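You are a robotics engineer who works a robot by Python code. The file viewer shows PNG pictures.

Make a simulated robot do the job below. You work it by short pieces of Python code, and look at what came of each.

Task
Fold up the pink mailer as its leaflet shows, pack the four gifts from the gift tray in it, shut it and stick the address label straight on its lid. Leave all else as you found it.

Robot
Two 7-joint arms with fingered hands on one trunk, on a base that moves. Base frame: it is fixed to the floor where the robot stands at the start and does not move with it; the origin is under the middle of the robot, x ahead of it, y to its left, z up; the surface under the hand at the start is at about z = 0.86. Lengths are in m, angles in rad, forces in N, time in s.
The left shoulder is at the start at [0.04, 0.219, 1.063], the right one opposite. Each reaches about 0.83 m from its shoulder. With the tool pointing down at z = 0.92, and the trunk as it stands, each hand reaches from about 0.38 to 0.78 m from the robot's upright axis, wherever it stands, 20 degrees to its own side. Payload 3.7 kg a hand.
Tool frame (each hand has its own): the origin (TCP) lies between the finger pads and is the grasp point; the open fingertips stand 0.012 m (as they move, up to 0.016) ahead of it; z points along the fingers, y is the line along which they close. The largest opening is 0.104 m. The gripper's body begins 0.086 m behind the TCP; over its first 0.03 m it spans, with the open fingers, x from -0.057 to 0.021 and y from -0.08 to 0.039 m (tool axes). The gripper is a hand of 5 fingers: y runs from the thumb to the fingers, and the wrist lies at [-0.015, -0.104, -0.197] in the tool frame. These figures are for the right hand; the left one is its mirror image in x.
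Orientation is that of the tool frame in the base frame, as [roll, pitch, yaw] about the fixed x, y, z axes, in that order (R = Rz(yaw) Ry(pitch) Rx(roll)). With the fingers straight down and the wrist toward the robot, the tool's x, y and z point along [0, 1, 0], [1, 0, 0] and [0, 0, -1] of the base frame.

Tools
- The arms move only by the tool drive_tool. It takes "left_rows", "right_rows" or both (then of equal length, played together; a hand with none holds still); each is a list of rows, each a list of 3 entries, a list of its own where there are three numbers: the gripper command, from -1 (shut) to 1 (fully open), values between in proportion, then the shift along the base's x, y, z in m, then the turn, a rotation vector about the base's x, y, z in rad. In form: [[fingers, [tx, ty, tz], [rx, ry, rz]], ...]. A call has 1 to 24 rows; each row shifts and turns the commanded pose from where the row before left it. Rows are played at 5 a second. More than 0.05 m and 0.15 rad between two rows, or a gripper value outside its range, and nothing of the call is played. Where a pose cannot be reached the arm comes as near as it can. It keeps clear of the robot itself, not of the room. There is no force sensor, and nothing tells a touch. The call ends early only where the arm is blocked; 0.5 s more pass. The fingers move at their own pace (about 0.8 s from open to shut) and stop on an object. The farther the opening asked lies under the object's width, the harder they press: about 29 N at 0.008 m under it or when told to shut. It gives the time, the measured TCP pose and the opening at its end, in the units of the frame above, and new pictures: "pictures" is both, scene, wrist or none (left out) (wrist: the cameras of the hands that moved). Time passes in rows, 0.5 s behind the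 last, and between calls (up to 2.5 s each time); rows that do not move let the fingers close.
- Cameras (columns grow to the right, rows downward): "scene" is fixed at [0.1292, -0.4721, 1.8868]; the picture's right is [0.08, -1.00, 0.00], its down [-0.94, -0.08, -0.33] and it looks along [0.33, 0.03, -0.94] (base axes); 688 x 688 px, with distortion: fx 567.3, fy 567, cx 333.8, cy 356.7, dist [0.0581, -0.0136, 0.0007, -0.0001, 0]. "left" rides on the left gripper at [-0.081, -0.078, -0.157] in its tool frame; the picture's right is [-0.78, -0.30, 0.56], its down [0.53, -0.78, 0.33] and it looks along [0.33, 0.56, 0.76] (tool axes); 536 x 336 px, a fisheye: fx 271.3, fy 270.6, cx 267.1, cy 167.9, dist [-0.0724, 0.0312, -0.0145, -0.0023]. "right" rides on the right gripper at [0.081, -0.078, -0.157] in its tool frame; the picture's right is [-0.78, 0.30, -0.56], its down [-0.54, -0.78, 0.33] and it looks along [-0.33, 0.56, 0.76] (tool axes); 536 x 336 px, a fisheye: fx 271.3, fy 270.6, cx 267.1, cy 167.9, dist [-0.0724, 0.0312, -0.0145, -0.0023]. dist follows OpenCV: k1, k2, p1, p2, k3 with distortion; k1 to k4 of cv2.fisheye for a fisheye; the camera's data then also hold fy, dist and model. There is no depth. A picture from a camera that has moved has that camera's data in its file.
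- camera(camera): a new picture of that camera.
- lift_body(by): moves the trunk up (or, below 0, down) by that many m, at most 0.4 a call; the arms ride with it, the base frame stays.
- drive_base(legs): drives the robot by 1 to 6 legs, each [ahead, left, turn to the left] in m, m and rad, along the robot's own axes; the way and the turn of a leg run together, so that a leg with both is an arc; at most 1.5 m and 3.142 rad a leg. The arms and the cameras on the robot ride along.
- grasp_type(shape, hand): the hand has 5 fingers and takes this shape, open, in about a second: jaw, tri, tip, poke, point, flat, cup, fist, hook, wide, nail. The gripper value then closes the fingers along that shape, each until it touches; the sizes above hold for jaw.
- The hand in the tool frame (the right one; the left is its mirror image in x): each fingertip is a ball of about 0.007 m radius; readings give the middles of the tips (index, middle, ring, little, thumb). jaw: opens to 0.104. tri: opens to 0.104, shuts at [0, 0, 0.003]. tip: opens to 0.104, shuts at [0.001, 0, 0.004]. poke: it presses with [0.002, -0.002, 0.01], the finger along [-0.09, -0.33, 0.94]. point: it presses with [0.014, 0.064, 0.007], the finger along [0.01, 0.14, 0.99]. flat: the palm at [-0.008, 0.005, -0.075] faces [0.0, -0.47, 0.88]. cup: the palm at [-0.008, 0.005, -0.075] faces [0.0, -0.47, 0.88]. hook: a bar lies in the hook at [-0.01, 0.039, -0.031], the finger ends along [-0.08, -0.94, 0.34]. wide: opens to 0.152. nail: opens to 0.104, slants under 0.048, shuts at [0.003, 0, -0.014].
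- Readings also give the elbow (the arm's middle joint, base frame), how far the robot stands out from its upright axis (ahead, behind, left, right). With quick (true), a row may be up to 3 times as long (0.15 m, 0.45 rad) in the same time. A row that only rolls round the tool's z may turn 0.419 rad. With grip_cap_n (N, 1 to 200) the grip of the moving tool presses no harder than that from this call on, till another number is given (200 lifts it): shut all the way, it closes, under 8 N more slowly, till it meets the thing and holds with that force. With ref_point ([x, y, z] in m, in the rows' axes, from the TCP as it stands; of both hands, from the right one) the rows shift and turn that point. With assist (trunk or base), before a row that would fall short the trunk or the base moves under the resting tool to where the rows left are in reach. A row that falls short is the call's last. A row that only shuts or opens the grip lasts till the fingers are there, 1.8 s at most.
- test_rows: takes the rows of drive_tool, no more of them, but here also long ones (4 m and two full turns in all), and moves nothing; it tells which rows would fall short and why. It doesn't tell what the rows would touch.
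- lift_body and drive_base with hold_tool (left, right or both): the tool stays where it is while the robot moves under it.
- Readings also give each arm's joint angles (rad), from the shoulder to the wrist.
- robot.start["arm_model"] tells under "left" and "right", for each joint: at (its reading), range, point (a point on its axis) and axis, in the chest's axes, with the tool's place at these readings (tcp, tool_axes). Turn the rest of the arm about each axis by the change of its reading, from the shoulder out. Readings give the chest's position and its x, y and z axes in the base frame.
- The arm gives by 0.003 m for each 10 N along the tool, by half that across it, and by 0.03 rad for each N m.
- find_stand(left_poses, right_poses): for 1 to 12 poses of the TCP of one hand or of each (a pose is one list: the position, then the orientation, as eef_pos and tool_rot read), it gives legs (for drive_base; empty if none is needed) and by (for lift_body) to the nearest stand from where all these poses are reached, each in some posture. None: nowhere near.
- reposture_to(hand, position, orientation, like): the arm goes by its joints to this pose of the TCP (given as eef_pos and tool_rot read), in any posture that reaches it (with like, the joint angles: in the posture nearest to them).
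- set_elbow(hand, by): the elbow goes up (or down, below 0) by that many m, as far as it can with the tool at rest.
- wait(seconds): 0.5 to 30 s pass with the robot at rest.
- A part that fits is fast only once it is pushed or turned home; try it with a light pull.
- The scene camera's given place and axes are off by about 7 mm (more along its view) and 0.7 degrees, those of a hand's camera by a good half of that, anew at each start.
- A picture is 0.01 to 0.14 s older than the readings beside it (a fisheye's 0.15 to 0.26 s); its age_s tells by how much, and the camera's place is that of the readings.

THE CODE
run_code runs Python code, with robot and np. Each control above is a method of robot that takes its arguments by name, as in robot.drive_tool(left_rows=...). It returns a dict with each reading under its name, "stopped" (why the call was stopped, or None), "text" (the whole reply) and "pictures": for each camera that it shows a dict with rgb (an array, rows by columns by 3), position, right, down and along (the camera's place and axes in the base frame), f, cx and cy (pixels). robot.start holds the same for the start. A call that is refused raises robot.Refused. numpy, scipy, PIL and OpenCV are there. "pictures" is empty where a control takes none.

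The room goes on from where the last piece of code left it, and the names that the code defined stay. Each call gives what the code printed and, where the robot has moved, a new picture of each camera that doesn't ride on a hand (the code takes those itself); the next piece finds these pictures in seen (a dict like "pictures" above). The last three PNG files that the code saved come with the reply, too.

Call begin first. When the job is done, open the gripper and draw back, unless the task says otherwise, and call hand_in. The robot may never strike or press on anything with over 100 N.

Request:
begin()

```text
The code runs in /workdir/runs/start0.
time: 0.0
left_eef_pos: [0.5487, -0.0027, 1.073]
left_tool_rot: [-3.14, -0.002, 1.571]
left_opening: 0.1037
left_shape: jaw
left_fingertips: [[-0.0064, 0.0576, 0.0031], [0.0109, 0.0584, 0.0046], [0.0276, 0.0596, 0.0007], [0.043, 0.0571, -0.0189], [0.0003, -0.0585, 0.0024]]
left_joint angles: [1.906, 0.22, -1.356, 1.379, -1.897, 1.648, -2.028]
left_elbow: [0.3351, 0.2684, 1.1694]
right_eef_pos: [0.41, -0.4441, 1.1432]
right_tool_rot: [-3.14, -0.001, 1.571]
right_opening: 0.1035
right_shape: jaw
right_fingertips: [[0.0056, 0.058, 0.003], [-0.0106, 0.0597, 0.0041], [-0.0283, 0.0592, 0.0], [-0.0419, 0.0575, -0.0199], [0.0, -0.0596, 0.0023]]
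right_joint angles: [1.637, 1.19, -0.581, 1.613, 1.363, -2.012, 0.271]
right_elbow: [0.1684, -0.5093, 1.0862]
trunk travel left (down, up): [-0.3, 0.171]
robot x, y, heading: [-0.0005, -0.0041, -0.003]
stands out: [0.624, 0.398, 0.337, 0.58]
chest position: [0.0019, -0.0017, 1.061]
chest axes: [[1.0, 0.0, -0.0017], [0.0, 1.0, 0.002], [0.0017, -0.002, 1.0]]
at 0 s; pictures: scene
```

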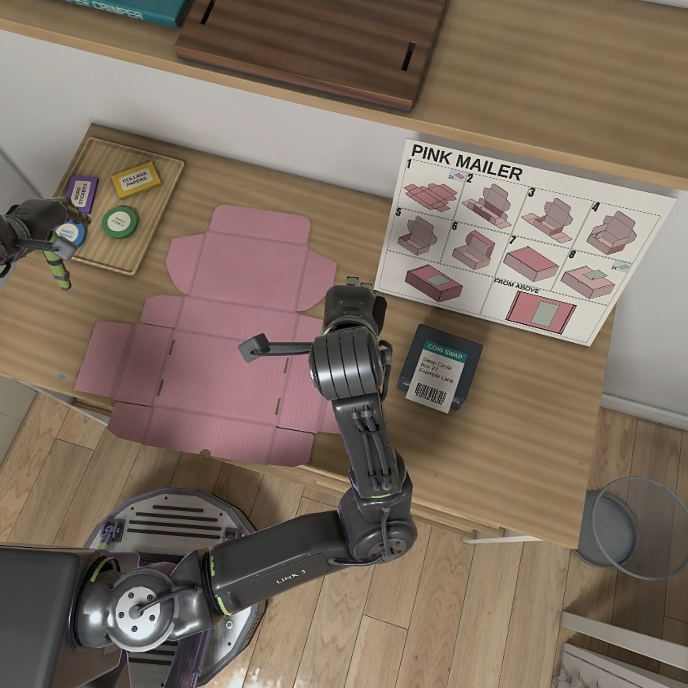

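```python
from PIL import Image
import cv2, json
print({k:(v if k not in('pictures','arm_model') else '...') for k,v in robot.start.items()})
print(robot.start['arm_model'])
p=robot.start['pictures']['scene']
print({k:v for k,v in p.items() if k!='rgb'})
im=Image.fromarray(p['rgb'])
im.crop((365,125,688,355)).resize((1615,1150),Image.LANCZOS).save('leaf.png')
for c in ('left','right'):
    r=robot.camera(camera=c)
    q=r['pictures'][c]
    print({k:v for k,v in q.items() if k!='rgb'})
    Image.fromarray(q['rgb']).resize((1072,672),Image.LANCZOS).save(c+'.png')
```

```text
{'stopped': None, 'text': 'time: 0.0\nleft_eef_pos: [0.5487, -0.0027, 1.073]\nleft_tool_rot: [-3.14, -0.002, 1.571]\nleft_opening: 0.1037\nleft_shape: jaw\nleft_fingertips: [[-0.0064, 0.0576, 0.0031], [0.0109, 0.0584, 0.0046], [0.0276, 0.0596, 0.0007], [0.043, 0.0571, -0.0189], [0.0003, -0.0585, 0.0024]]\nleft_joint angles: [1.906, 0.22, -1.356, 1.379, -1.897, 1.648, -2.028]\nleft_elbow: [0.3351, 0.2684, 1.1694]\nright_eef_pos: [0.41, -0.4441, 1.1432]\nright_tool_rot: [-3.14, -0.001, 1.571]\nright_opening: 0.1035\nright_shape: jaw\nright_fingertips: [[0.0056, 0.058, 0.003], [-0.0106, 0.0597, 0.0041], [-0.0283, 0.0592, 0.0], [-0.0419, 0.0575, -0.0199], [0.0, -0.0596, 0.0023]]\nright_joint angles: [1.637, 1.19, -0.581, 1.613, 1.363, -2.012, 0.271]\nright_elbow: [0.1684, -0.5093, 1.0862]\ntrunk travel left (down, up): [-0.3, 0.171]\nrobot x, y, heading: [-0.0005, -0.0041, -0.003]\nstands out: [0.624, 0.398, 0.337, 0.58]\nchest position: [0.0019, -0.0017, 1.061]\nchest axes: [[1.0, 0.0, -0.0017], [0.0, 1.0, 0.002], [0.0017, -0.002, 1.0]]', 'time': 0.0, 'left_eef_pos': [0.5487, -0.0027, 1.073], 'left_tool_rot': [-3.14, -0.002, 1.571], 'left_opening': 0.1037, 'left_shape': 'jaw', 'left_fingertips': [[-0.0064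, 0.0576, 0.0031], [0.0109, 0.0584, 0.0046], [0.0276, 0.0596, 0.0007], [0.043, 0.0571, -0.0189], [0.0003, -0.0585, 0.0024]], 'left_joint angles': [1.906, 0.22, -1.356, 1.379, -1.897, 1.648, -2.028], 'left_elbow': [0.3351, 0.2684, 1.1694], 'right_eef_pos': [0.41, -0.4441, 1.1432], 'right_tool_rot': [-3.14, -0.001, 1.571], 'right_opening': 0.1035, 'right_shape': 'jaw', 'right_fingertips': [[0.0056, 0.058, 0.003], [-0.0106, 0.0597, 0.0041], [-0.0283, 0.0592, 0.0], [-0.0419, 0.0575, -0.0199], [0.0, -0.0596, 0.0023]], 'right_joint angles': [1.637, 1.19, -0.581, 1.613, 1.363, -2.012, 0.271], 'right_elbow': [0.1684, -0.5093, 1.0862], 'trunk travel left (down, up)': [-0.3, 0.171], 'robot x, y, heading': [-0.0005, -0.0041, -0.003], 'stands out': [0.624, 0.398, 0.337, 0.58], 'chest position': [0.0019, -0.0017, 1.061], 'chest axes': [[1.0, 0.0, -0.0017], [0.0, 1.0, 0.002], [0.0017, -0.002, 1.0]], 'pictures': '...', 'arm_model': '...'}
{'left': {'at': [1.90555, 0.21991, -1.35682, 1.37898, -1.89682, 1.64742, -2.02737], 'range': [[-1.15192, 2.96706], [-0.40143, 2.56563], [-2.56563, 2.56563], [0.03491, 2.51327], [-2.86234, 2.86234], [-2.00713, 2.00713], [-3.00197, 3.00197]], 'point': [[0.0383, 0.1527, 0.0004], [0.0383, 0.2212, 0.0002], [0.1259, 0.2421, 0.0308], [0.3331, 0.2716, 0.1077], [0.3792, 0.1958, 0.1438], [0.4398, 0.0178, 0.2093], [0.473, 0.0176, 0.1655]], 'axis': [[0.0, -1.0, 0.002], [-0.3301, 0.0019, 0.944], [-0.9212, -0.2189, -0.3217], [0.3663, -0.2091, -0.9067], [-0.3044, 0.8939, -0.3291], [0.7156, 0.4426, 0.5404], [-0.6035, 0.0023, 0.7973]], 'slides': [False, False, False, False, False, False, False], 'tcp': [0.5447, 0.0022, 0.0124], 'tool_axes': [[-0.0001, 1.0, -0.003], [1.0, 0.0001, 0.0021], [0.0021, -0.003, -1.0]]}, 'right': {'at': [1.63677, 1.18979, -0.58119, 1.61216, 1.3624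, -2.01289, 0.27035], 'range': [[-1.15192, 2.96706], [-0.40143, 2.56563], [-2.56563, 2.56563], [0.03491, 2.51327], [-2.86234, 2.86234], [-2.00713, 2.00713], [-3.00197, 3.00197]], 'point': [[0.0383, -0.1485, 0.0009], [0.0383, -0.2171, 0.0011], [0.0736, -0.3054, 0.0036], [0.165, -0.5074, 0.027], [0.2136, -0.5029, 0.1094], [0.3005, -0.4543, 0.2818], [0.3337, -0.4544, 0.238]], 'axis': [[0.0, -1.0, 0.002], [0.0676, -0.002, -0.9977], [0.371, -0.9282, 0.027], [-0.8112, -0.3098, 0.4959], [0.4363, 0.2441, 0.8661], [0.2132, -0.9631, 0.164], [0.6035, -0.0022, -0.7974]], 'slides': [False, False, False, False, False, False, False], 'tcp': [0.4054, -0.4399, 0.0848], 'tool_axes': [[-0.0002, 1.0, -0.003], [1.0, 0.0002, 0.0021], [0.0021, -0.003, -1.0]]}}
{'position': array([ 0.1292, -0.4721,  1.8868]), 'right': array([ 0.0832, -0.9965,  0.    ]), 'down': array([-0.9408, -0.0786, -0.3297]), 'along': array([ 0.3285,  0.0274, -0.9441]), 'f': 567.3, 'cx': 333.8, 'cy': 356.7, 'fy': 567.0, 'dist': array([ 0.0581, -0.0136,  0.0007, -0.0001,  0.    ]), 'model': 'radial', 'age_s': 0.04}
{'position': array([ 0.47  , -0.0837,  1.2306]), 'right': array([-0.296 , -0.7757, -0.5573]), 'down': array([-0.7776,  0.5346, -0.3311]), 'along': array([ 0.5548,  0.3354, -0.7614]), 'f': 271.3, 'cx': 267.1, 'cy': 167.9, 'fy': 270.6, 'dist': array([-0.0724,  0.0312, -0.0145, -0.0023]), 'model': 'fisheye', 'age_s': 0.246}
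{'position': array([ 0.3307, -0.3627,  1.2984]), 'right': array([ 0.2979, -0.7754,  0.5568]), 'down': array([-0.7772, -0.5357, -0.3302]), 'along': array([ 0.5544, -0.3344, -0.7622]), 'f': 271.3, 'cx': 267.1, 'cy': 167.9, 'fy': 270.6, 'dist': array([-0.0724,  0.0312, -0.0145, -0.0023]), 'model': 'fisheye', 'age_s': 0.203}
at 0 s; pictures: leaf.png, left.png, right.png
```

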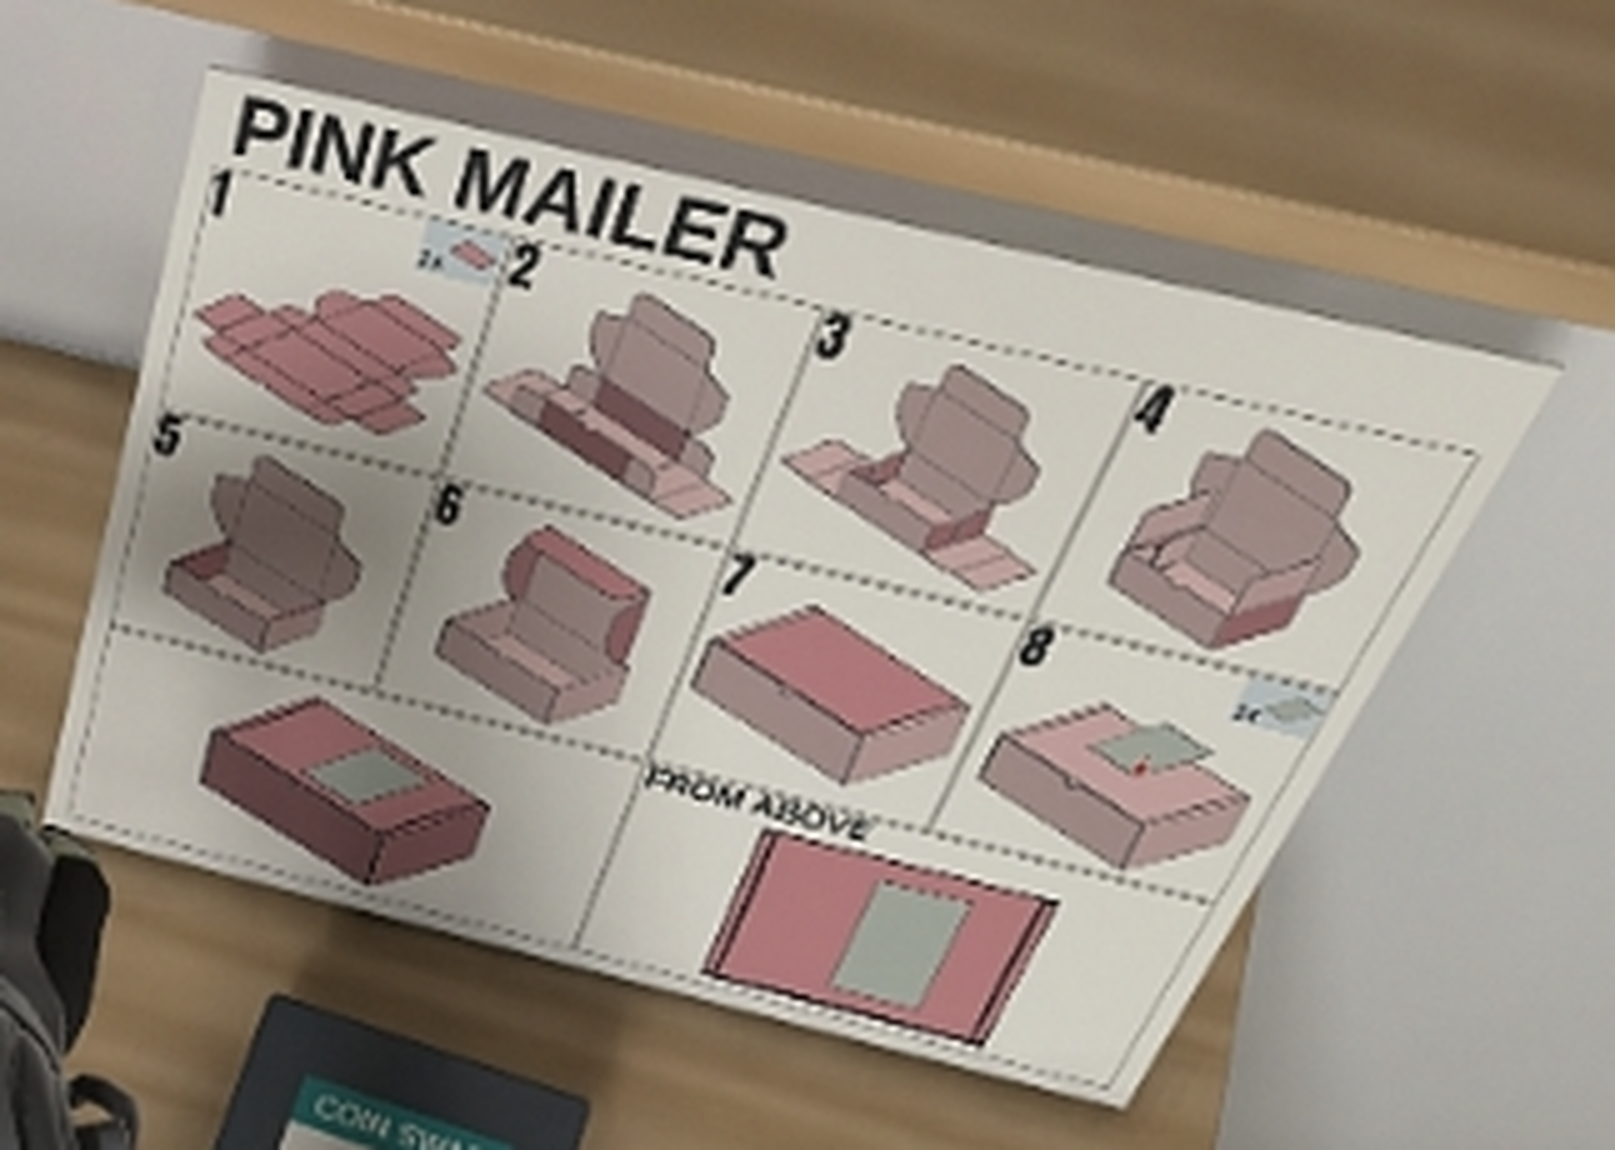

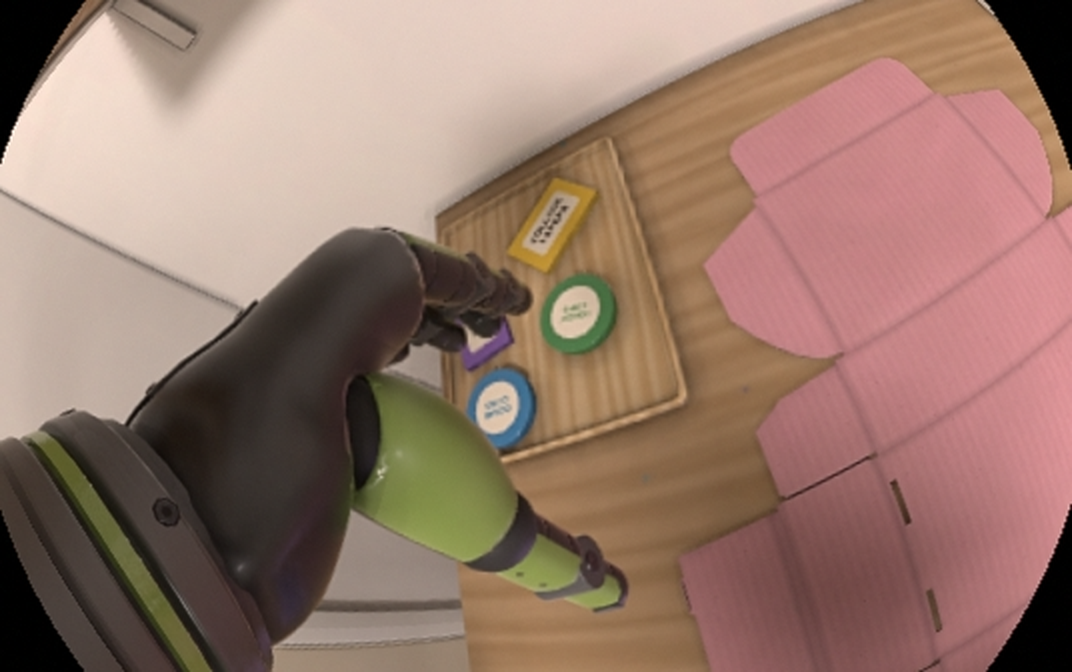

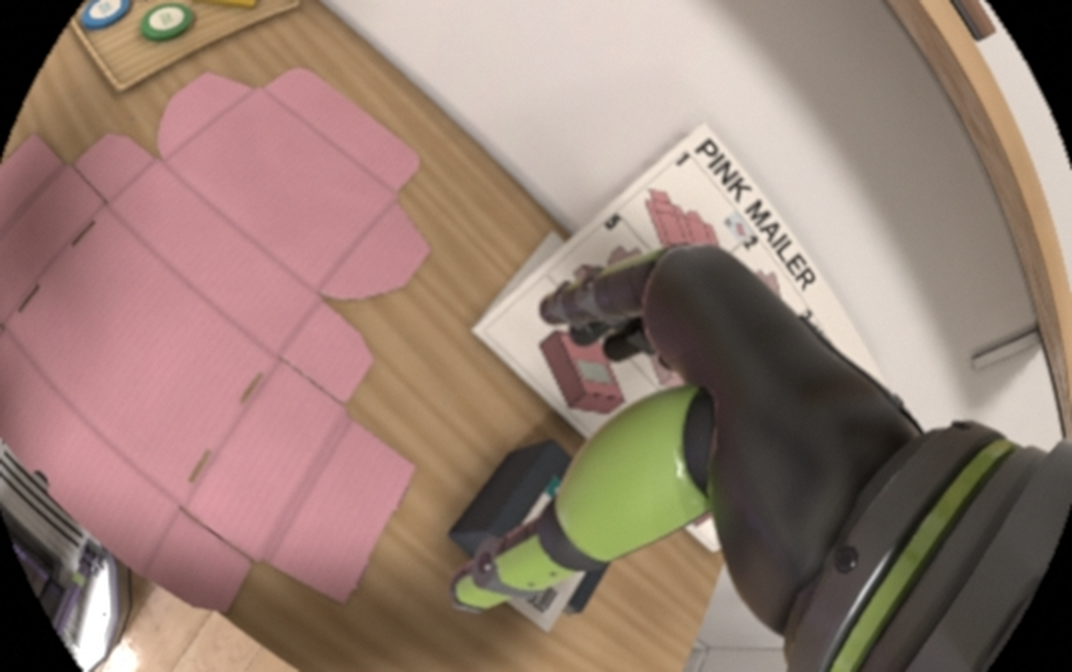

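```python
src = r'''
import numpy as np, cv2, time
from PIL import Image, ImageDraw
from scipy.spatial.transform import Rotation as Rot
np.set_printoptions(precision=4,suppress=True,linewidth=150)
def A(*a): return np.array(a,float)
def unit(v):
    v=np.array(v,float); return v/np.linalg.norm(v)
def camR(p): return np.stack([p['right'],p['down'],p['along']],1)
def camK(p): return np.array([[p['f'],0,p['cx']],[0,p['fy'],p['cy']],[0,0,1.]])
def proj(p,P):
    P=np.atleast_2d(np.array(P,float)); q=(P-p['position'])@camR(p)
    d=p['dist']
    if p['model']=='fisheye':
        r=np.hypot(q[:,0],q[:,1]); th=np.arctan2(r,q[:,2])
        td=th*(1+d[0]*th**2+d[1]*th**4+d[2]*th**6+d[3]*th**8)
        s=td/np.maximum(r,1e-9); x=q[:,0]*s; y=q[:,1]*s
        bad=th>1.35
    else:
        a=q[:,0]/q[:,2]; b=q[:,1]/q[:,2]; r2=a*a+b*b
        k=1+d[0]*r2+d[1]*r2**2+d[4]*r2**3
        x=a*k+2*d[2]*a*b+d[3]*(r2+2*a*a); y=b*k+d[2]*(r2+2*b*b)+2*d[3]*a*b
        bad=(q[:,2]<=0)|(r2>2)
    o=np.stack([x*p['f']+p['cx'],y*p['fy']+p['cy']],1); o[bad]=-1e4
    return o
def ray(p,uv):
    uv=np.atleast_2d(np.array(uv,float))
    if p['model']=='fisheye':
        x=(uv[:,0]-p['cx'])/p['f']; y=(uv[:,1]-p['cy'])/p['fy']; td=np.hypot(x,y); th=td.copy(); d=p['dist']
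        for i in range(20):
            f=th*(1+d[0]*th**2+d[1]*th**4+d[2]*th**6+d[3]*th**8)-td
            df=1+3*d[0]*th**2+5*d[1]*th**4+7*d[2]*th**6+9*d[3]*th**8
            th=th-f/df
        s=np.sin(th)/np.maximum(td,1e-9); v=np.stack([x*s,y*s,np.cos(th)],1)
    else:
        n=cv2.undistortPoints(uv.reshape(-1,1,2),camK(p),p['dist']).reshape(-1,2)
        v=np.c_[n,np.ones(len(n))]; v/=np.linalg.norm(v,axis=1)[:,None]
    return v@camR(p).T
def onz(p,uv,z):
    d=ray(p,uv); t=(z-p['position'][2])/d[:,2]
    return p['position']+d*t[:,None]
def onplane(p,uv,p0,n):
    d=ray(p,uv); t=((np.array(p0)-p['position'])@np.array(n))/(d@np.array(n))
    return p['position']+d*t[:,None]
def tri(obs):
    M=np.zeros((3,3)); b=np.zeros(3)
    for p,uv in obs:
        d=ray(p,uv)[0]; Q=np.eye(3)-np.outer(d,d); M+=Q; b+=Q@p['position']
    X=np.linalg.solve(M,b)
    return X,[float(np.linalg.norm(proj(p,X)[0]-uv)) for p,uv in obs]
def topview(p,z,x0,x1,y0,y1,res=0.0005,grid=0.05,name=None):
    xs=np.arange(x1,x0,-res); ys=np.arange(y1,y0,-res)
    X,Y=np.meshgrid(xs,ys,indexing='ij')
    uv=proj(p,np.c_[X.ravel(),Y.ravel(),np.full(X.size,z)]).astype(np.float32)
    im=cv2.remap(p['rgb'],uv[:,0].reshape(X.shape),uv[:,1].reshape(X.shape),cv2.INTER_CUBIC)
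    im=np.ascontiguousarray(im)
    if grid:
        for gx in np.arange(np.ceil(x0/grid)*grid,x1,grid):
            r=int(round((x1-gx)/res)); cv2.putText(im,'%.2f'%gx,(2,r+4),0,0.45,(0,0,255),1)
            for gy in np.arange(np.ceil(y0/grid)*grid,y1,grid):
                c=int(round((y1-gy)/res)); cv2.drawMarker(im,(c,r),(0,0,255),cv2.MARKER_CROSS,7,1)
        for gy in np.arange(np.ceil(y0/grid)*grid,y1,grid):
            c=int(round((y1-gy)/res)); cv2.putText(im,'%.2f'%gy,(c-18,12),0,0.45,(0,0,255),1)
    if name: Image.fromarray(im).save(name)
    return im
def crop(p,box,s,name):
    im=Image.fromarray(p['rgb']).crop(box); im.resize((int(im.width*s),int(im.height*s)),Image.BICUBIC).save(name)
'''
open('/workdir/lib1.py','w').write(src); exec(src)
S0=robot.start['pictures']['scene']
topview(S0,0.86,0.2,0.95,-0.85,0.35,res=0.0008,name='top.png');
```

```text
at 0 s; pictures: top.png
```

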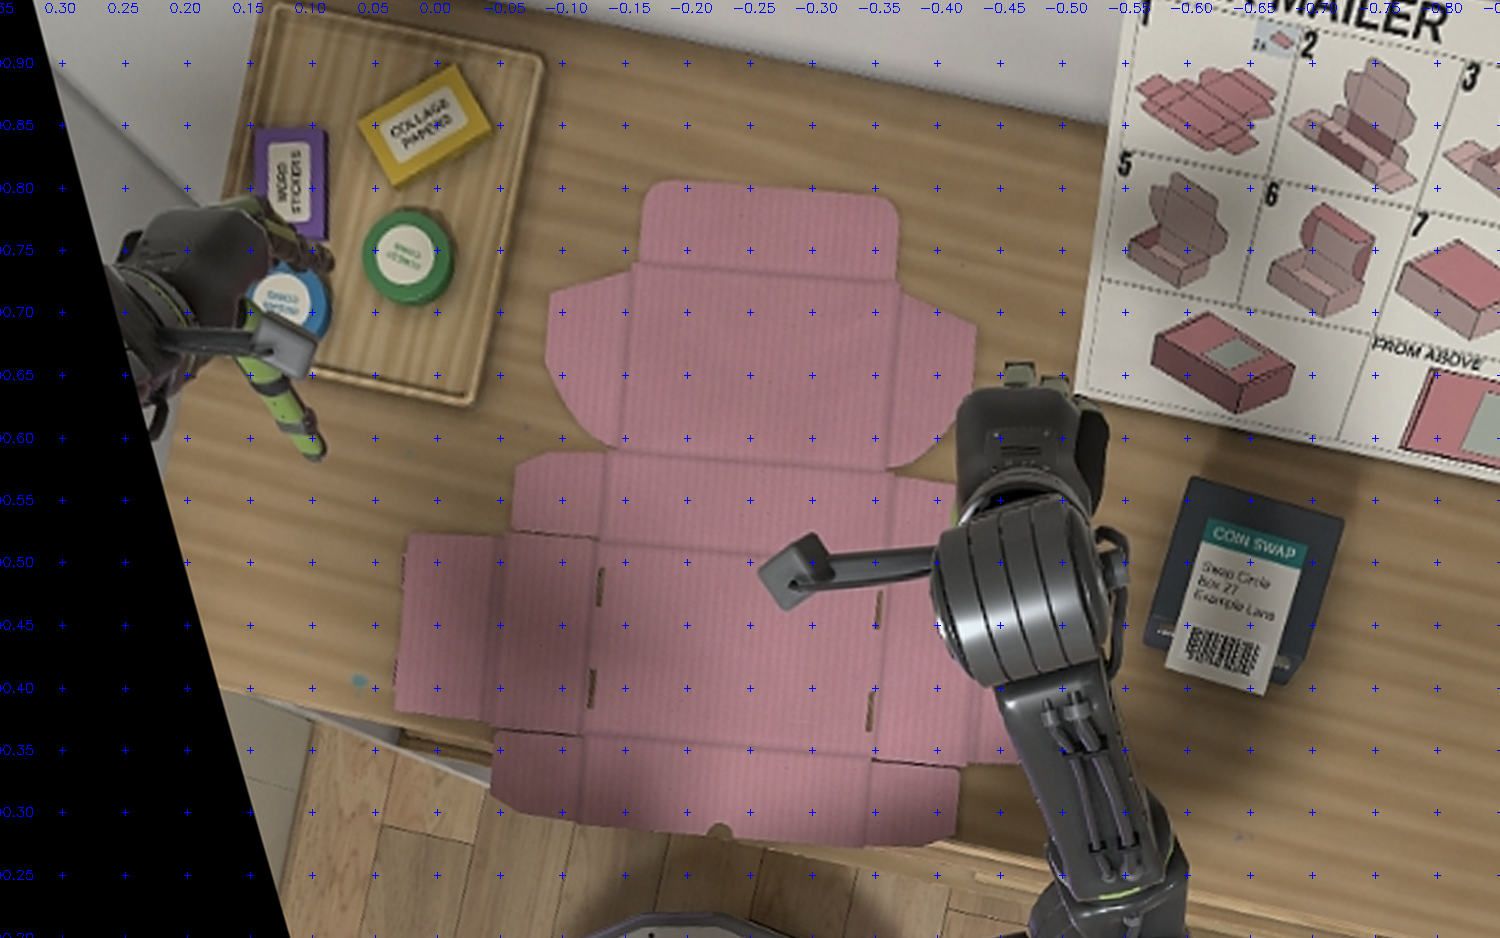

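```python
src = r'''
ST={}
def upd(r):
    for k,v in r.items():
        if k not in('pictures','text'): ST[k]=v
    return r
def pose(h):
    return np.array(ST[h+'_eef_pos'],float), Rot.from_euler('xyz',ST[h+'_tool_rot']).as_matrix()
R0=np.array([[0,1,0],[1,0,0],[0,0,-1.]])
def Rz(d): return Rot.from_euler('z',d,degrees=True).as_matrix()
def Ry(d): return Rot.from_euler('y',d,degrees=True).as_matrix()
def Rx(d): return Rot.from_euler('x',d,degrees=True).as_matrix()
def Rax(ax,d): return Rot.from_rotvec(unit(ax)*np.radians(d)).as_matrix()
def Ryz(y,z):
    z=unit(z); y=np.array(y,float); y=unit(y-z*(y@z)); return np.stack([np.cross(y,z),y,z],1)
def eul(R): return [float(a) for a in Rot.from_matrix(R).as_euler('xyz')]
def rv(R): return Rot.from_matrix(R).as_rotvec()
GR={'left':1.0,'right':1.0}
CMD={}
def sync(h=None):
    for k in ([h] if h else ['left','right']): CMD[k]=pose(k)
def show(r=None):
    for h in ('left','right'):
        p,R=pose(h); e=''
        if h in CMD: e=' err %s ang %.1f'%(np.round((p-CMD[h][0])*1000,1),np.degrees(np.linalg.norm(rv(R@CMD[h][1].T))))
        print(h[0].upper(),p,np.round(np.degrees(eul(R)),1),'open',ST[h+'_opening'],e,'q',np.round(ST[h+'_joint angles'],2),'elb',np.round(ST[h+'_elbow'],2))
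    print('t',ST['time'],'stopped',ST.get('stopped'))
def mkrows(wps,step=0.03,ang=0.12,start=None):
    """wps: list of dicts hand->(p,R,g) (None keeps); optional 'n' rows, 'step'"""
    hands=[h for h in('left','right') if any(h in w for w in wps)]
    cur={h:(CMD[h][0].copy(),CMD[h][1].copy(),GR[h]) for h in hands}
    if start: cur.update(start)
    rows={h:[] for h in hands}; poses={h:[] for h in hands}
    for w in wps:
        tg={}; n=w.get('n',1); st=w.get('step',step)
        for h in hands:
            t=list(w.get(h,(None,None,None)))+[None]*3
            tg[h]=tuple(cur[h][i] if t[i] is None else (np.array(t[i],float) if i<2 else float(t[i])) for i in range(3))
            n=max(n,int(np.ceil(np.linalg.norm(tg[h][0]-cur[h][0])/st-1e-9)),int(np.ceil(np.linalg.norm(rv(tg[h][1]@cur[h][1].T))/ang-1e-9)))
        for h in hands:
            d=(tg[h][0]-cur[h][0])/n; v=rv(tg[h][1]@cur[h][1].T)/n
            for i in range(n):
                g=cur[h][2]+(tg[h][2]-cur[h][2])*(i+1)/n
                rows[h].append([float(np.clip(g,-1,1)),[float(a) for a in d],[float(a) for a in v]])
                poses[h].append((cur[h][0]+d*(i+1),Rot.from_rotvec(v*(i+1)).as_matrix()@cur[h][1],g))
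            cur[h]=tg[h]
    return rows,poses
def play(wps,step=0.03,ang=0.12,quiet=False,**kw):
    rows,poses=mkrows(wps,step,ang); N=len(next(iter(rows.values())))
    for i in range(0,N,24):
        r=upd(robot.drive_tool(**{h+'_rows':rows[h][i:i+24] for h in rows},**kw))
        for h in rows:
            e=poses[h][min(i+24,N)-1]; CMD[h]=(e[0],e[1]); GR[h]=float(np.clip(e[2],-1,1))
        if r['stopped']:
            print('STOPPED:',r['stopped']); show(); 
            for h in rows: sync(h)
            return False
    if not quiet: show()
    return True
def go(h,p=None,R=None,g=None,n=1,**kw): return play([{h:(p,R,g),'n':n}],**kw)
def test(wps,step=0.05,ang=0.15):
    rows,_=mkrows(wps,step,ang); N=len(next(iter(rows.values())))
    if N>24:
        rows,_=mkrows([{k:v for k,v in w.items() if k not in('n','step')} for w in wps],10,10)
    r=robot.test_rows(**{h+'_rows':rows[h][:24] for h in rows}); print(r['text']); return r
PIC={}
def cam(c,name=None,s=2):
    q=robot.camera(camera=c)['pictures'][c]; PIC[c]=q
    if name: Image.fromarray(q['rgb']).resize((int(q['rgb'].shape[1]*s),int(q['rgb'].shape[0]*s)),Image.BICUBIC).save(name)
    return q
CAMT={'right':(A(0.081,-0.078,-0.157),np.stack([A(-0.7775,0.297,-0.557),A(-0.535,-0.7775,0.331),A(-0.335,0.555,0.762)],1)),
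      'left':(A(-0.081,-0.078,-0.157),np.stack([A(-0.7775,-0.297,0.557),A(0.535,-0.7775,0.331),A(0.335,0.555,0.762)],1))}
'''
open('/workdir/lib2.py','w').write(src); exec(src)
upd(robot.start); sync()
test([{'right':(A(0.36,-0.66,1.12),Rz(-10)@R0)}])
```

```text
every row is in reach
right fingertips at the last pose, as now bent (base frame): [[0.416, -0.663, 1.119], [0.414, -0.68, 1.118], [0.411, -0.697, 1.122], [0.407, -0.711, 1.141], [0.3, -0.649, 1.12]]
at 0 s; pictures: scene
```

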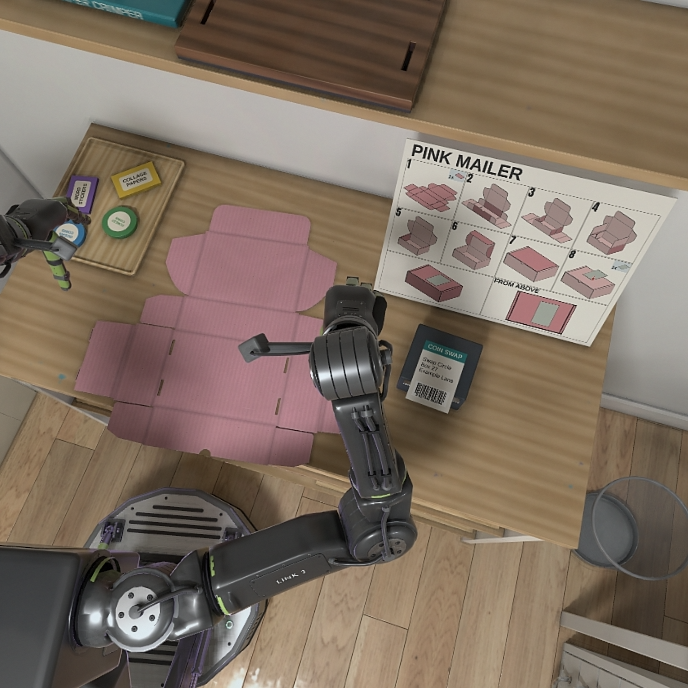

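```python
go('right',A(0.33,-0.72,1.10),Rz(-15)@R0)
S1=cam('scene'); Rr1=cam('right','r.png')
topview(S1,0.86,0.22,0.85,-0.55,0.1,res=0.0005,name='top.png');
```

```text
L [ 0.5487 -0.0027  1.0729] [-179.9   -0.1   90. ] open 0.1037  err [ 0.   0.  -0.1] ang 0.0 q [ 1.9   0.22 -1.36  1.38 -1.9   1.65 -2.03] elb [0.34 0.27 1.17]
R [ 0.3284 -0.7212  1.1026] [179.7   0.2  75.2] open 0.1035  err [-1.6 -1.2  2.6] ang 0.5 q [ 1.82  1.38 -0.64  0.87  1.   -1.84 -0.46] elb [ 0.11 -0.53  1.1 ]
t 2.6 stopped None
at 3 s; pictures: scene, r.png, top.png
```

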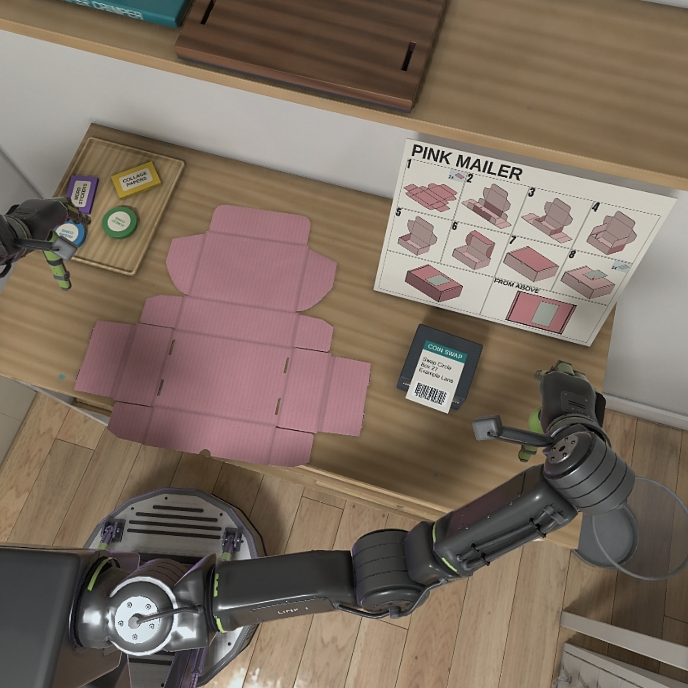

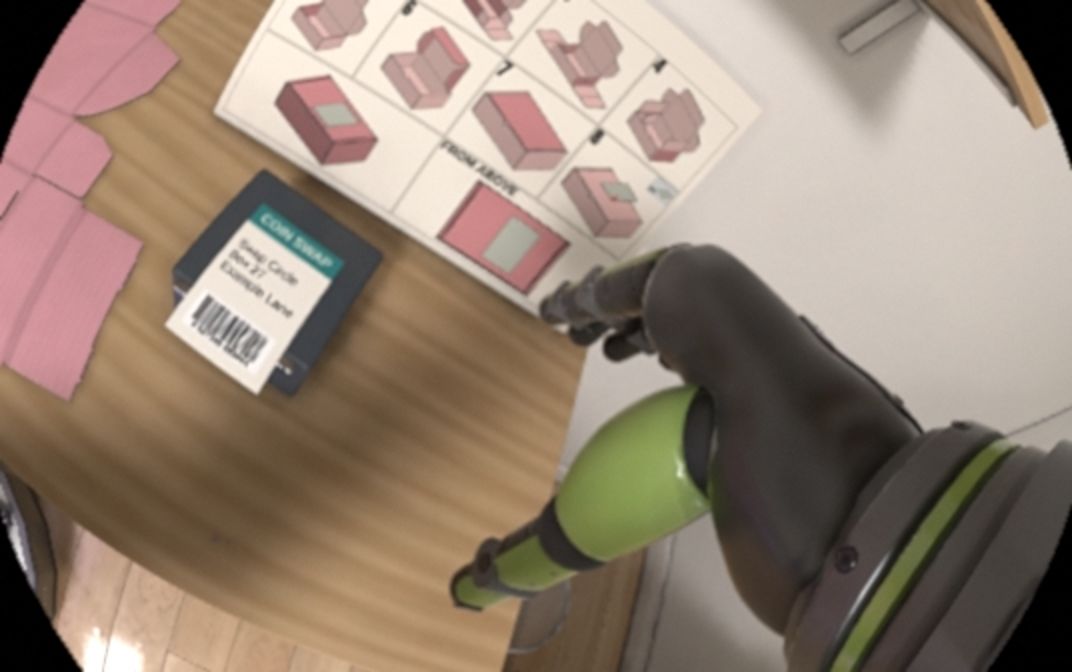

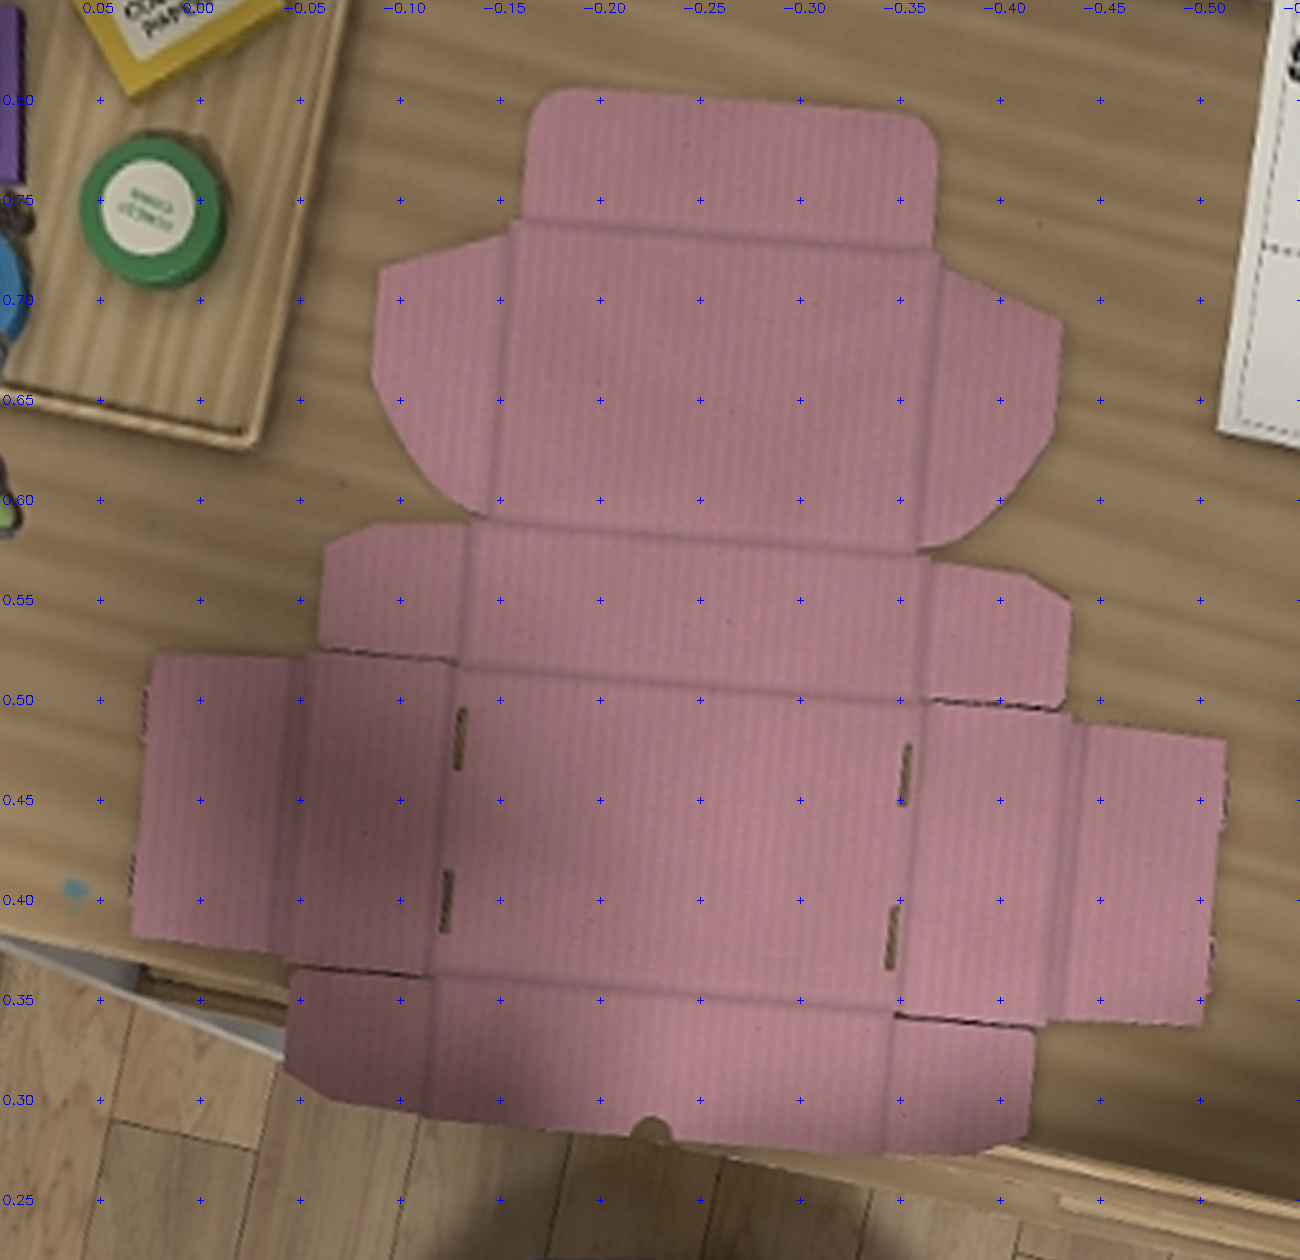

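```python
pts={'leafBL':((374,290),(216/2,114/2)),'leafTR':((677,198),(763/2,111/2)),
'labBL':((405.5,399),(166/2,325/2)),'labBR':((449,413),(258/2,394/2)),'labTL':((427,340),(261/2,202/2)),'labTR':((467,352),(344/2,262/2)),
'prTL':((420.5,324),(265/2,169/2)),'prTR':((483,344),(383/2,256/2)),'innerBR':((361.5,436),(71/2,401/2)),'innerTR':((371,363),(143/2,242/2))}
for k,(a,b) in pts.items(): print(k,tri([(S1,a),(Rr1,b)]))
crop(S1,(385,310,500,425),8,'c.png')
# rectify leaflet
src_=np.float32([[406.5,138.5],[677,198],[590,346],[374,290]])
H=cv2.getPerspectiveTransform(src_,np.float32([[0,0],[1400,0],[1400,990],[0,990]]))
avg=np.mean([cam('scene')['rgb'].astype(float) for i in range(4)],0).astype(np.uint8)
Image.fromarray(cv2.warpPerspective(avg,H,(1400,990),flags=cv2.INTER_LANCZOS4)).save('leaf.png')
```

```text
leafBL (array([ 0.6231, -0.5021,  0.8598]), [6.526105825383797, 6.623444637569694])
leafTR (array([ 0.7138, -0.9648,  1.1047]), [2.4478800616900833, 1.8016482525616082])
labBL (array([ 0.3727, -0.5682,  0.9811]), [4.771763990415491, 7.279721883801784])
labBR (array([ 0.3357, -0.6266,  1.0549]), [5.4801569163603565, 10.46906674683567])
labTL (array([ 0.4911, -0.5971,  0.9464]), [7.562760274433803, 9.446293328542039])
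labTR (array([ 0.4984, -0.6769,  0.8934]), [6.962840972192081, 7.79568535524815])
prTL (array([ 0.5283, -0.5867,  0.9313]), [6.934462845108011, 8.157952207922802])
prTR (array([ 0.5288, -0.7116,  0.8705]), [6.511187236612737, 6.794687956510738])
innerBR (array([ 0.3203, -0.5048,  0.9192]), [3.2934148247263137, 4.4810217337739315])
innerTR (array([ 0.4566, -0.5091,  0.8947]), [6.110727953269285, 7.482904721032581])
at 3 s; pictures: c.png, leaf.png
```

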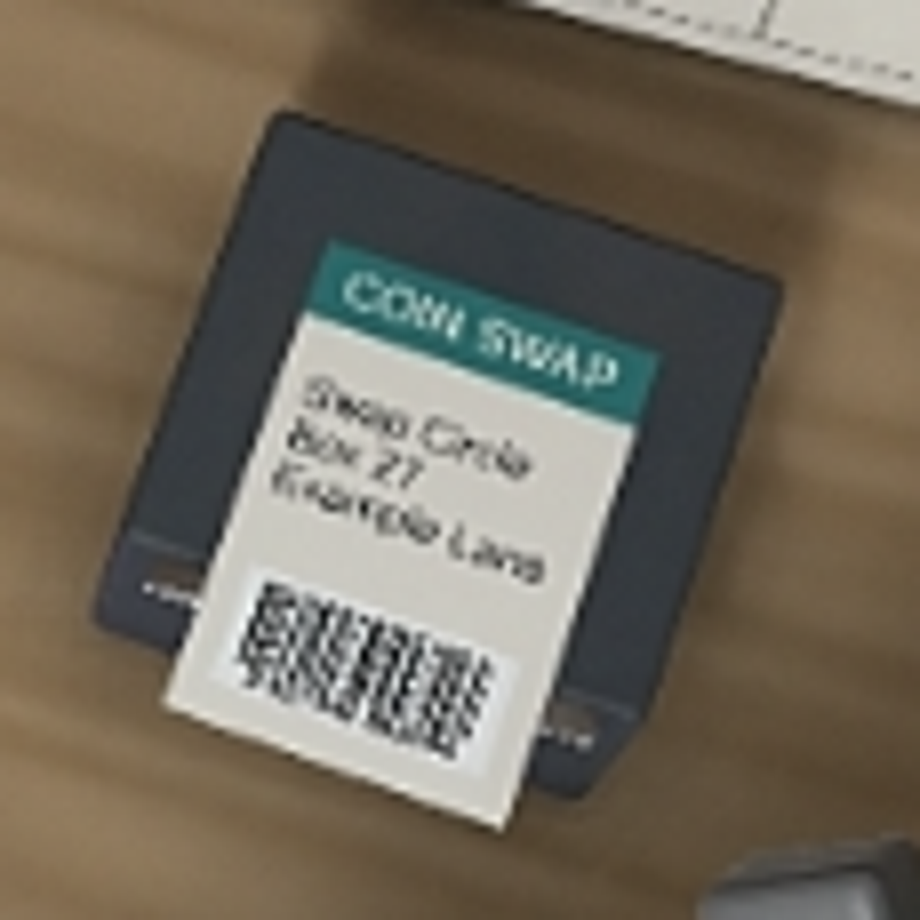

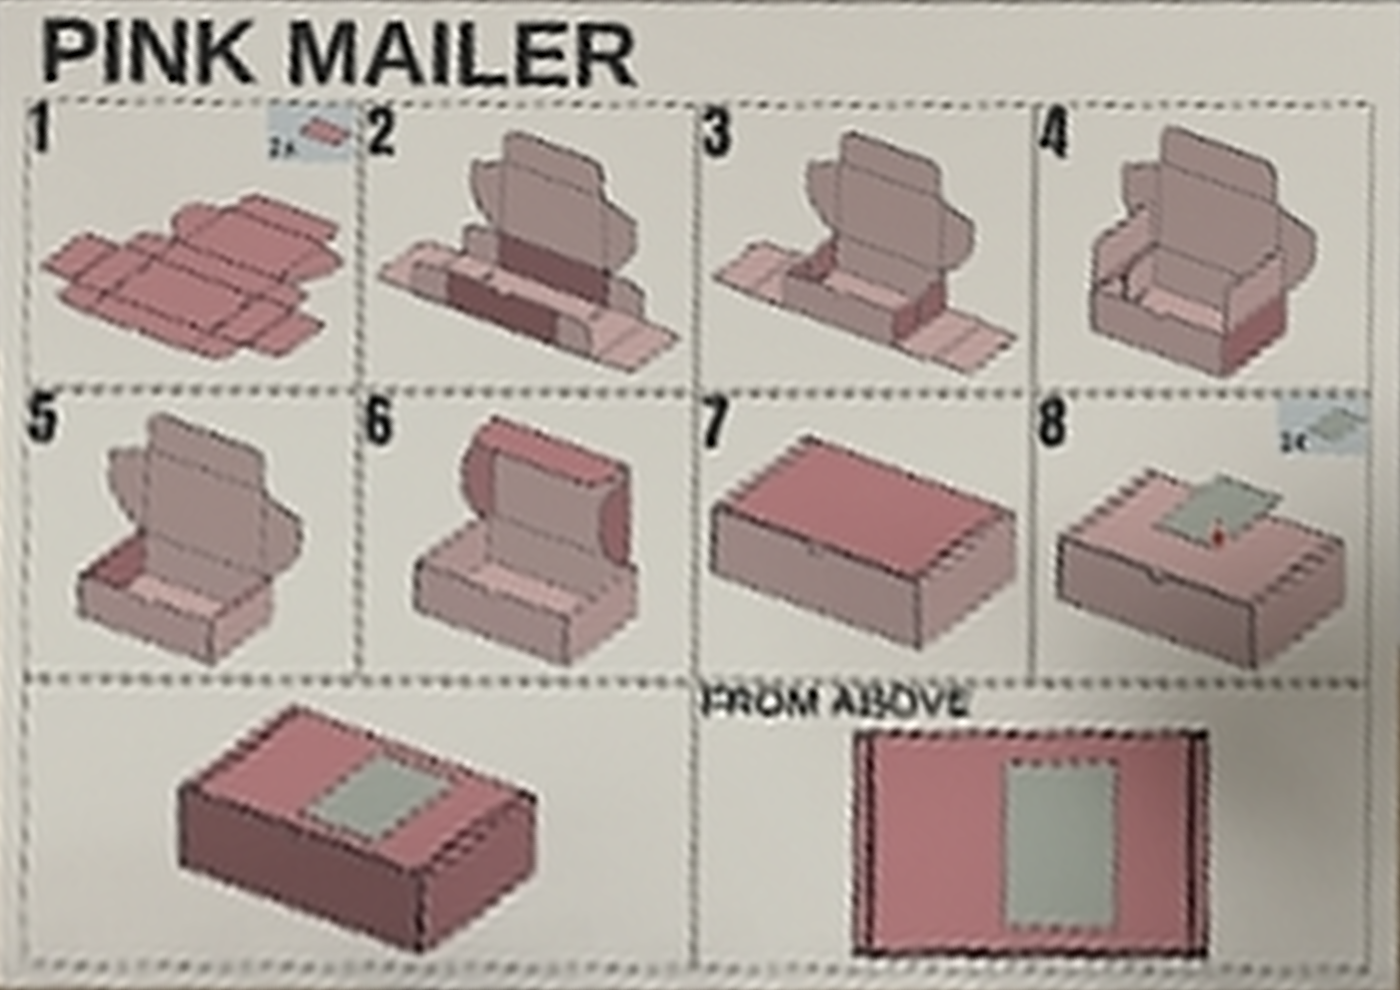

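```python
r=test([{'right':(A(0.15,-0.62,1.12),Rz(-75)@R0)},{'right':(A(-0.05,-0.62,1.12),Rz(-140)@R0)}])
if 'every row' in r['text']:
    play([{'right':(A(0.15,-0.62,1.12),Rz(-75)@R0)}]); cam('right','r1.png')
    play([{'right':(A(-0.05,-0.62,1.12),Rz(-140)@R0)}]); cam('right','r2.png')
```

```text
right hand would fall short: row 14, 15 (row 14: joint 2, 6 at its end (1 is at the shoulder); short by 0.025 m and 0.14 rad; another posture of the arm reaches the last pose; with assist the robot looks for a place from which the rows are in reach)
right fingertips at the last pose, as now bent (base frame): [[-0.093, -0.661, 1.119], [-0.104, -0.649, 1.118], [-0.115, -0.636, 1.122], [-0.123, -0.623, 1.141], [-0.007, -0.581, 1.12]]
at 3 s; pictures: scene
```

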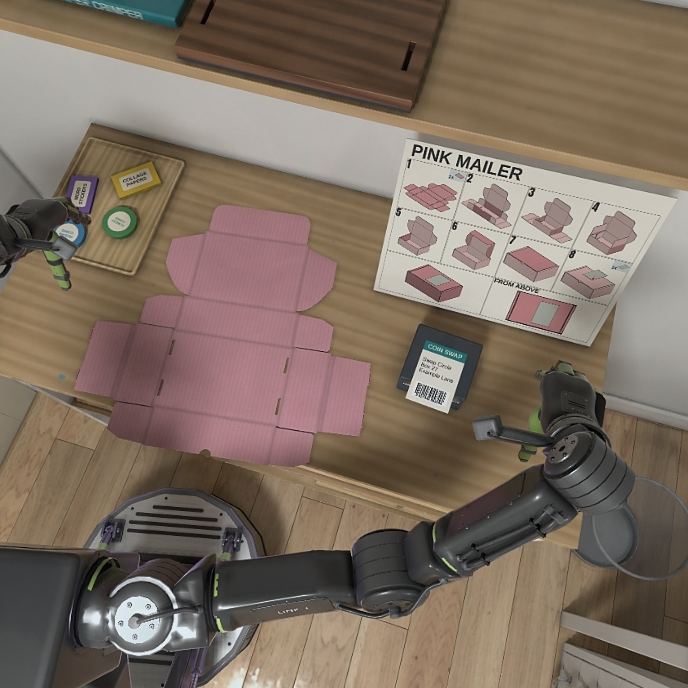

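```python
play([{'right':(A(0.15,-0.66,1.12),Rz(-70)@R0)}]); cam('right','r1.png')
play([{'right':(A(0.0,-0.68,1.12),Rz(-120)@R0)}]); cam('right','r2.png');
```

```text
L [ 0.5468 -0.003   1.0721] [-179.9   -0.1   90. ] open 0.1037  err [-1.9 -0.3 -0.9] ang 0.0 q [ 1.91  0.22 -1.36  1.37 -1.9   1.65 -2.03] elb [0.34 0.27 1.17]
R [ 0.147  -0.659   1.1204] [179.9   0.   20.1] open 0.1035  err [-3.   1.   0.4] ang 0.2 q [ 1.49  1.99 -0.59  1.71  1.17 -2.02  0.65] elb [-0.08 -0.51  1.09]
t 5.5 stopped None
L [ 0.5458 -0.0017  1.0739] [180.   -0.1  90. ] open 0.1037  err [-2.9  1.   0.9] ang 0.1 q [ 1.91  0.22 -1.36  1.37 -1.9   1.65 -2.03] elb [0.34 0.27 1.17]
R [-0.0014 -0.6794  1.1242] [179.7   0.2 -30.1] open 0.1035  err [-1.4  0.6  4.2] ang 0.3 q [ 1.18  2.42 -0.7   1.66  1.23 -2.    1.22] elb [-0.17 -0.44  1.16]
t 7.6 stopped None
at 8 s; pictures: scene, r1.png, r2.png
```

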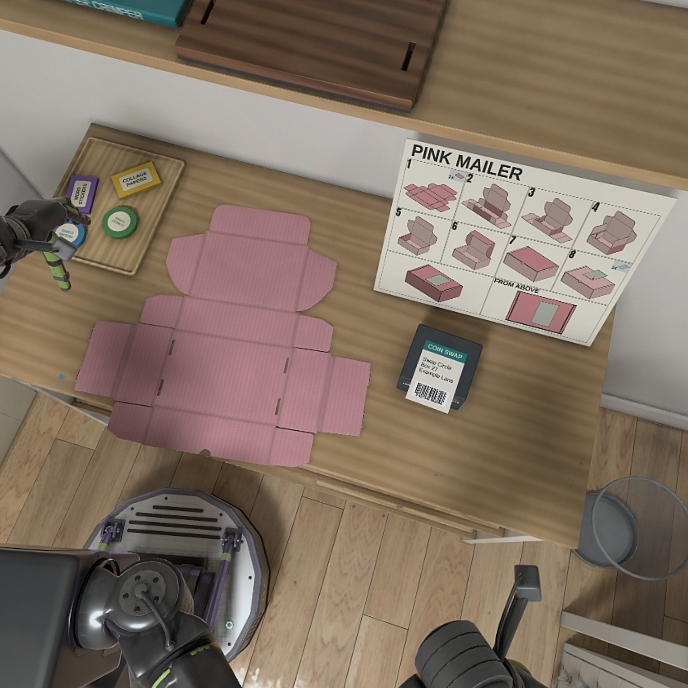

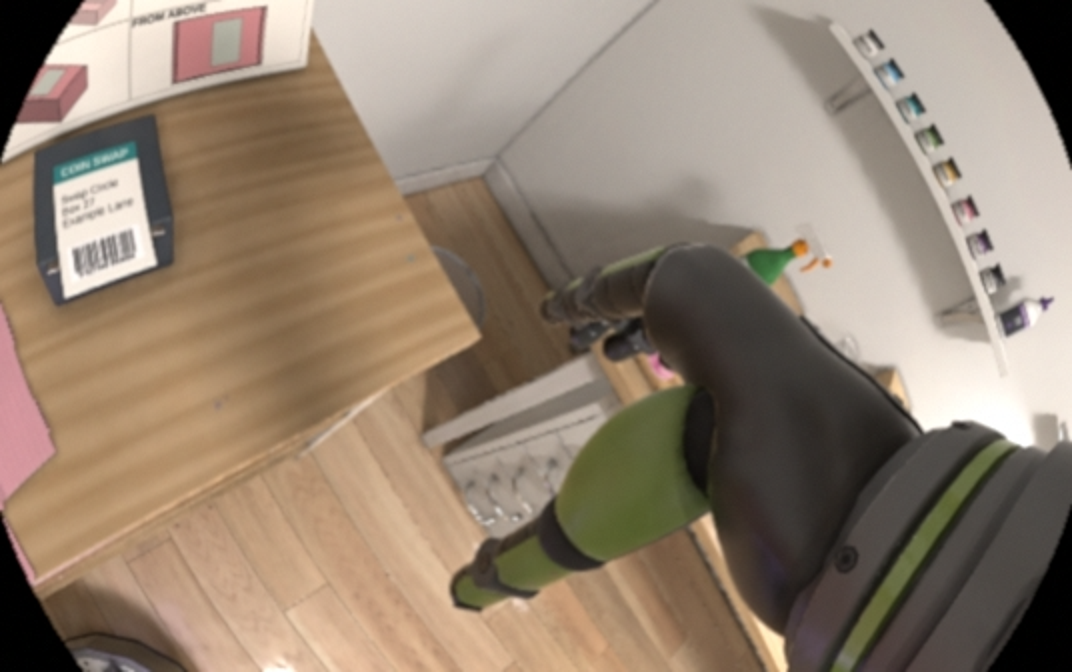

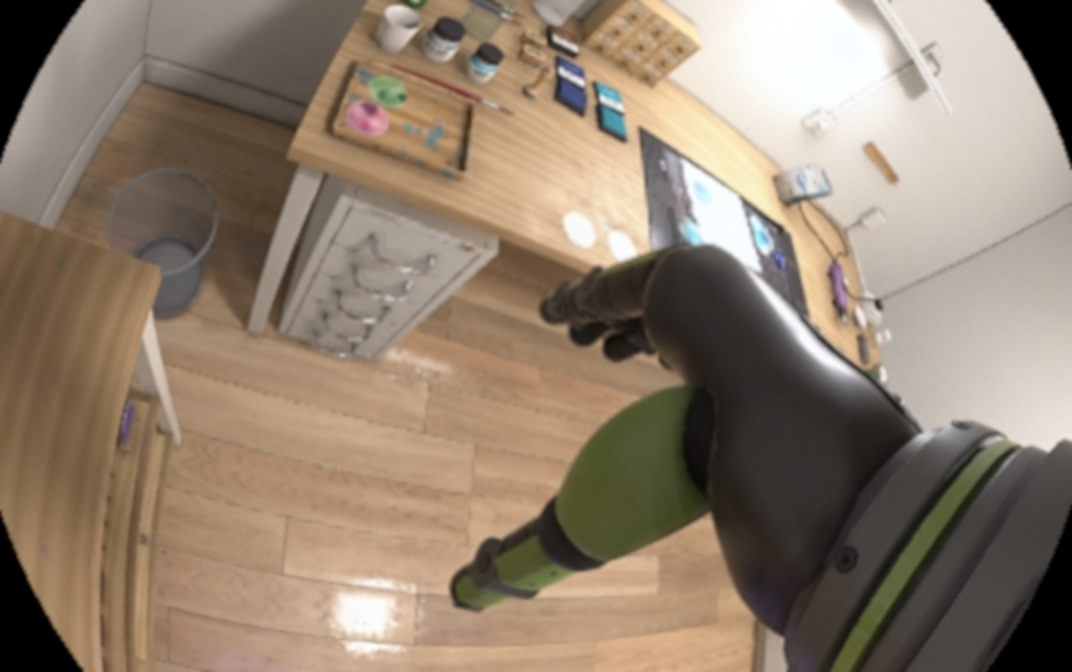

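```python
p=PIC['right']
topview(p,0.0,-1.6,0.6,-1.8,0.4,res=0.003,grid=0.2,name='top.png')
print(onz(p,[(288/2,158/2),(590/2,270/2),(700/2,330/2)],0.75), onz(p,[(252/2,332/2),(375/2,360/2),(760/2,660/2)],0))
play([{'right':(A(0.15,-0.66,1.12),Rz(-70)@R0)},{'right':(A(0.36,-0.52,1.12),Rz(-10)@R0)}])
print(ST['robot x, y, heading'],ST['stands out'])
```

```text
[[ 0.0409 -1.0756  0.75  ]
 [-0.4126 -0.9859  0.75  ]
 [-0.655  -0.9107  0.75  ]] [[-0.0009 -1.127   0.    ]
 [-0.3342 -1.0764  0.    ]
 [-1.7973  0.2104  0.    ]]
L [ 0.5489 -0.0019  1.0719] [-179.9   -0.1   90. ] open 0.1037  err [ 0.2  0.8 -1.1] ang 0.0 q [ 1.91  0.22 -1.36  1.37 -1.9   1.65 -2.03] elb [0.34 0.27 1.17]
R [ 0.3571 -0.5206  1.1205] [180.    0.2  80.2] open 0.1037  err [-2.9 -0.6  0.5] ang 0.3 q [ 0.51  1.83  0.14  1.64  1.72 -1.57  0.24] elb [ 0.02 -0.53  1.15]
t 12.4 stopped None
[-0.0005, -0.0041, -0.003] [0.624, 0.399, 0.336, 0.589]
at 12 s; pictures: scene, top.png
```

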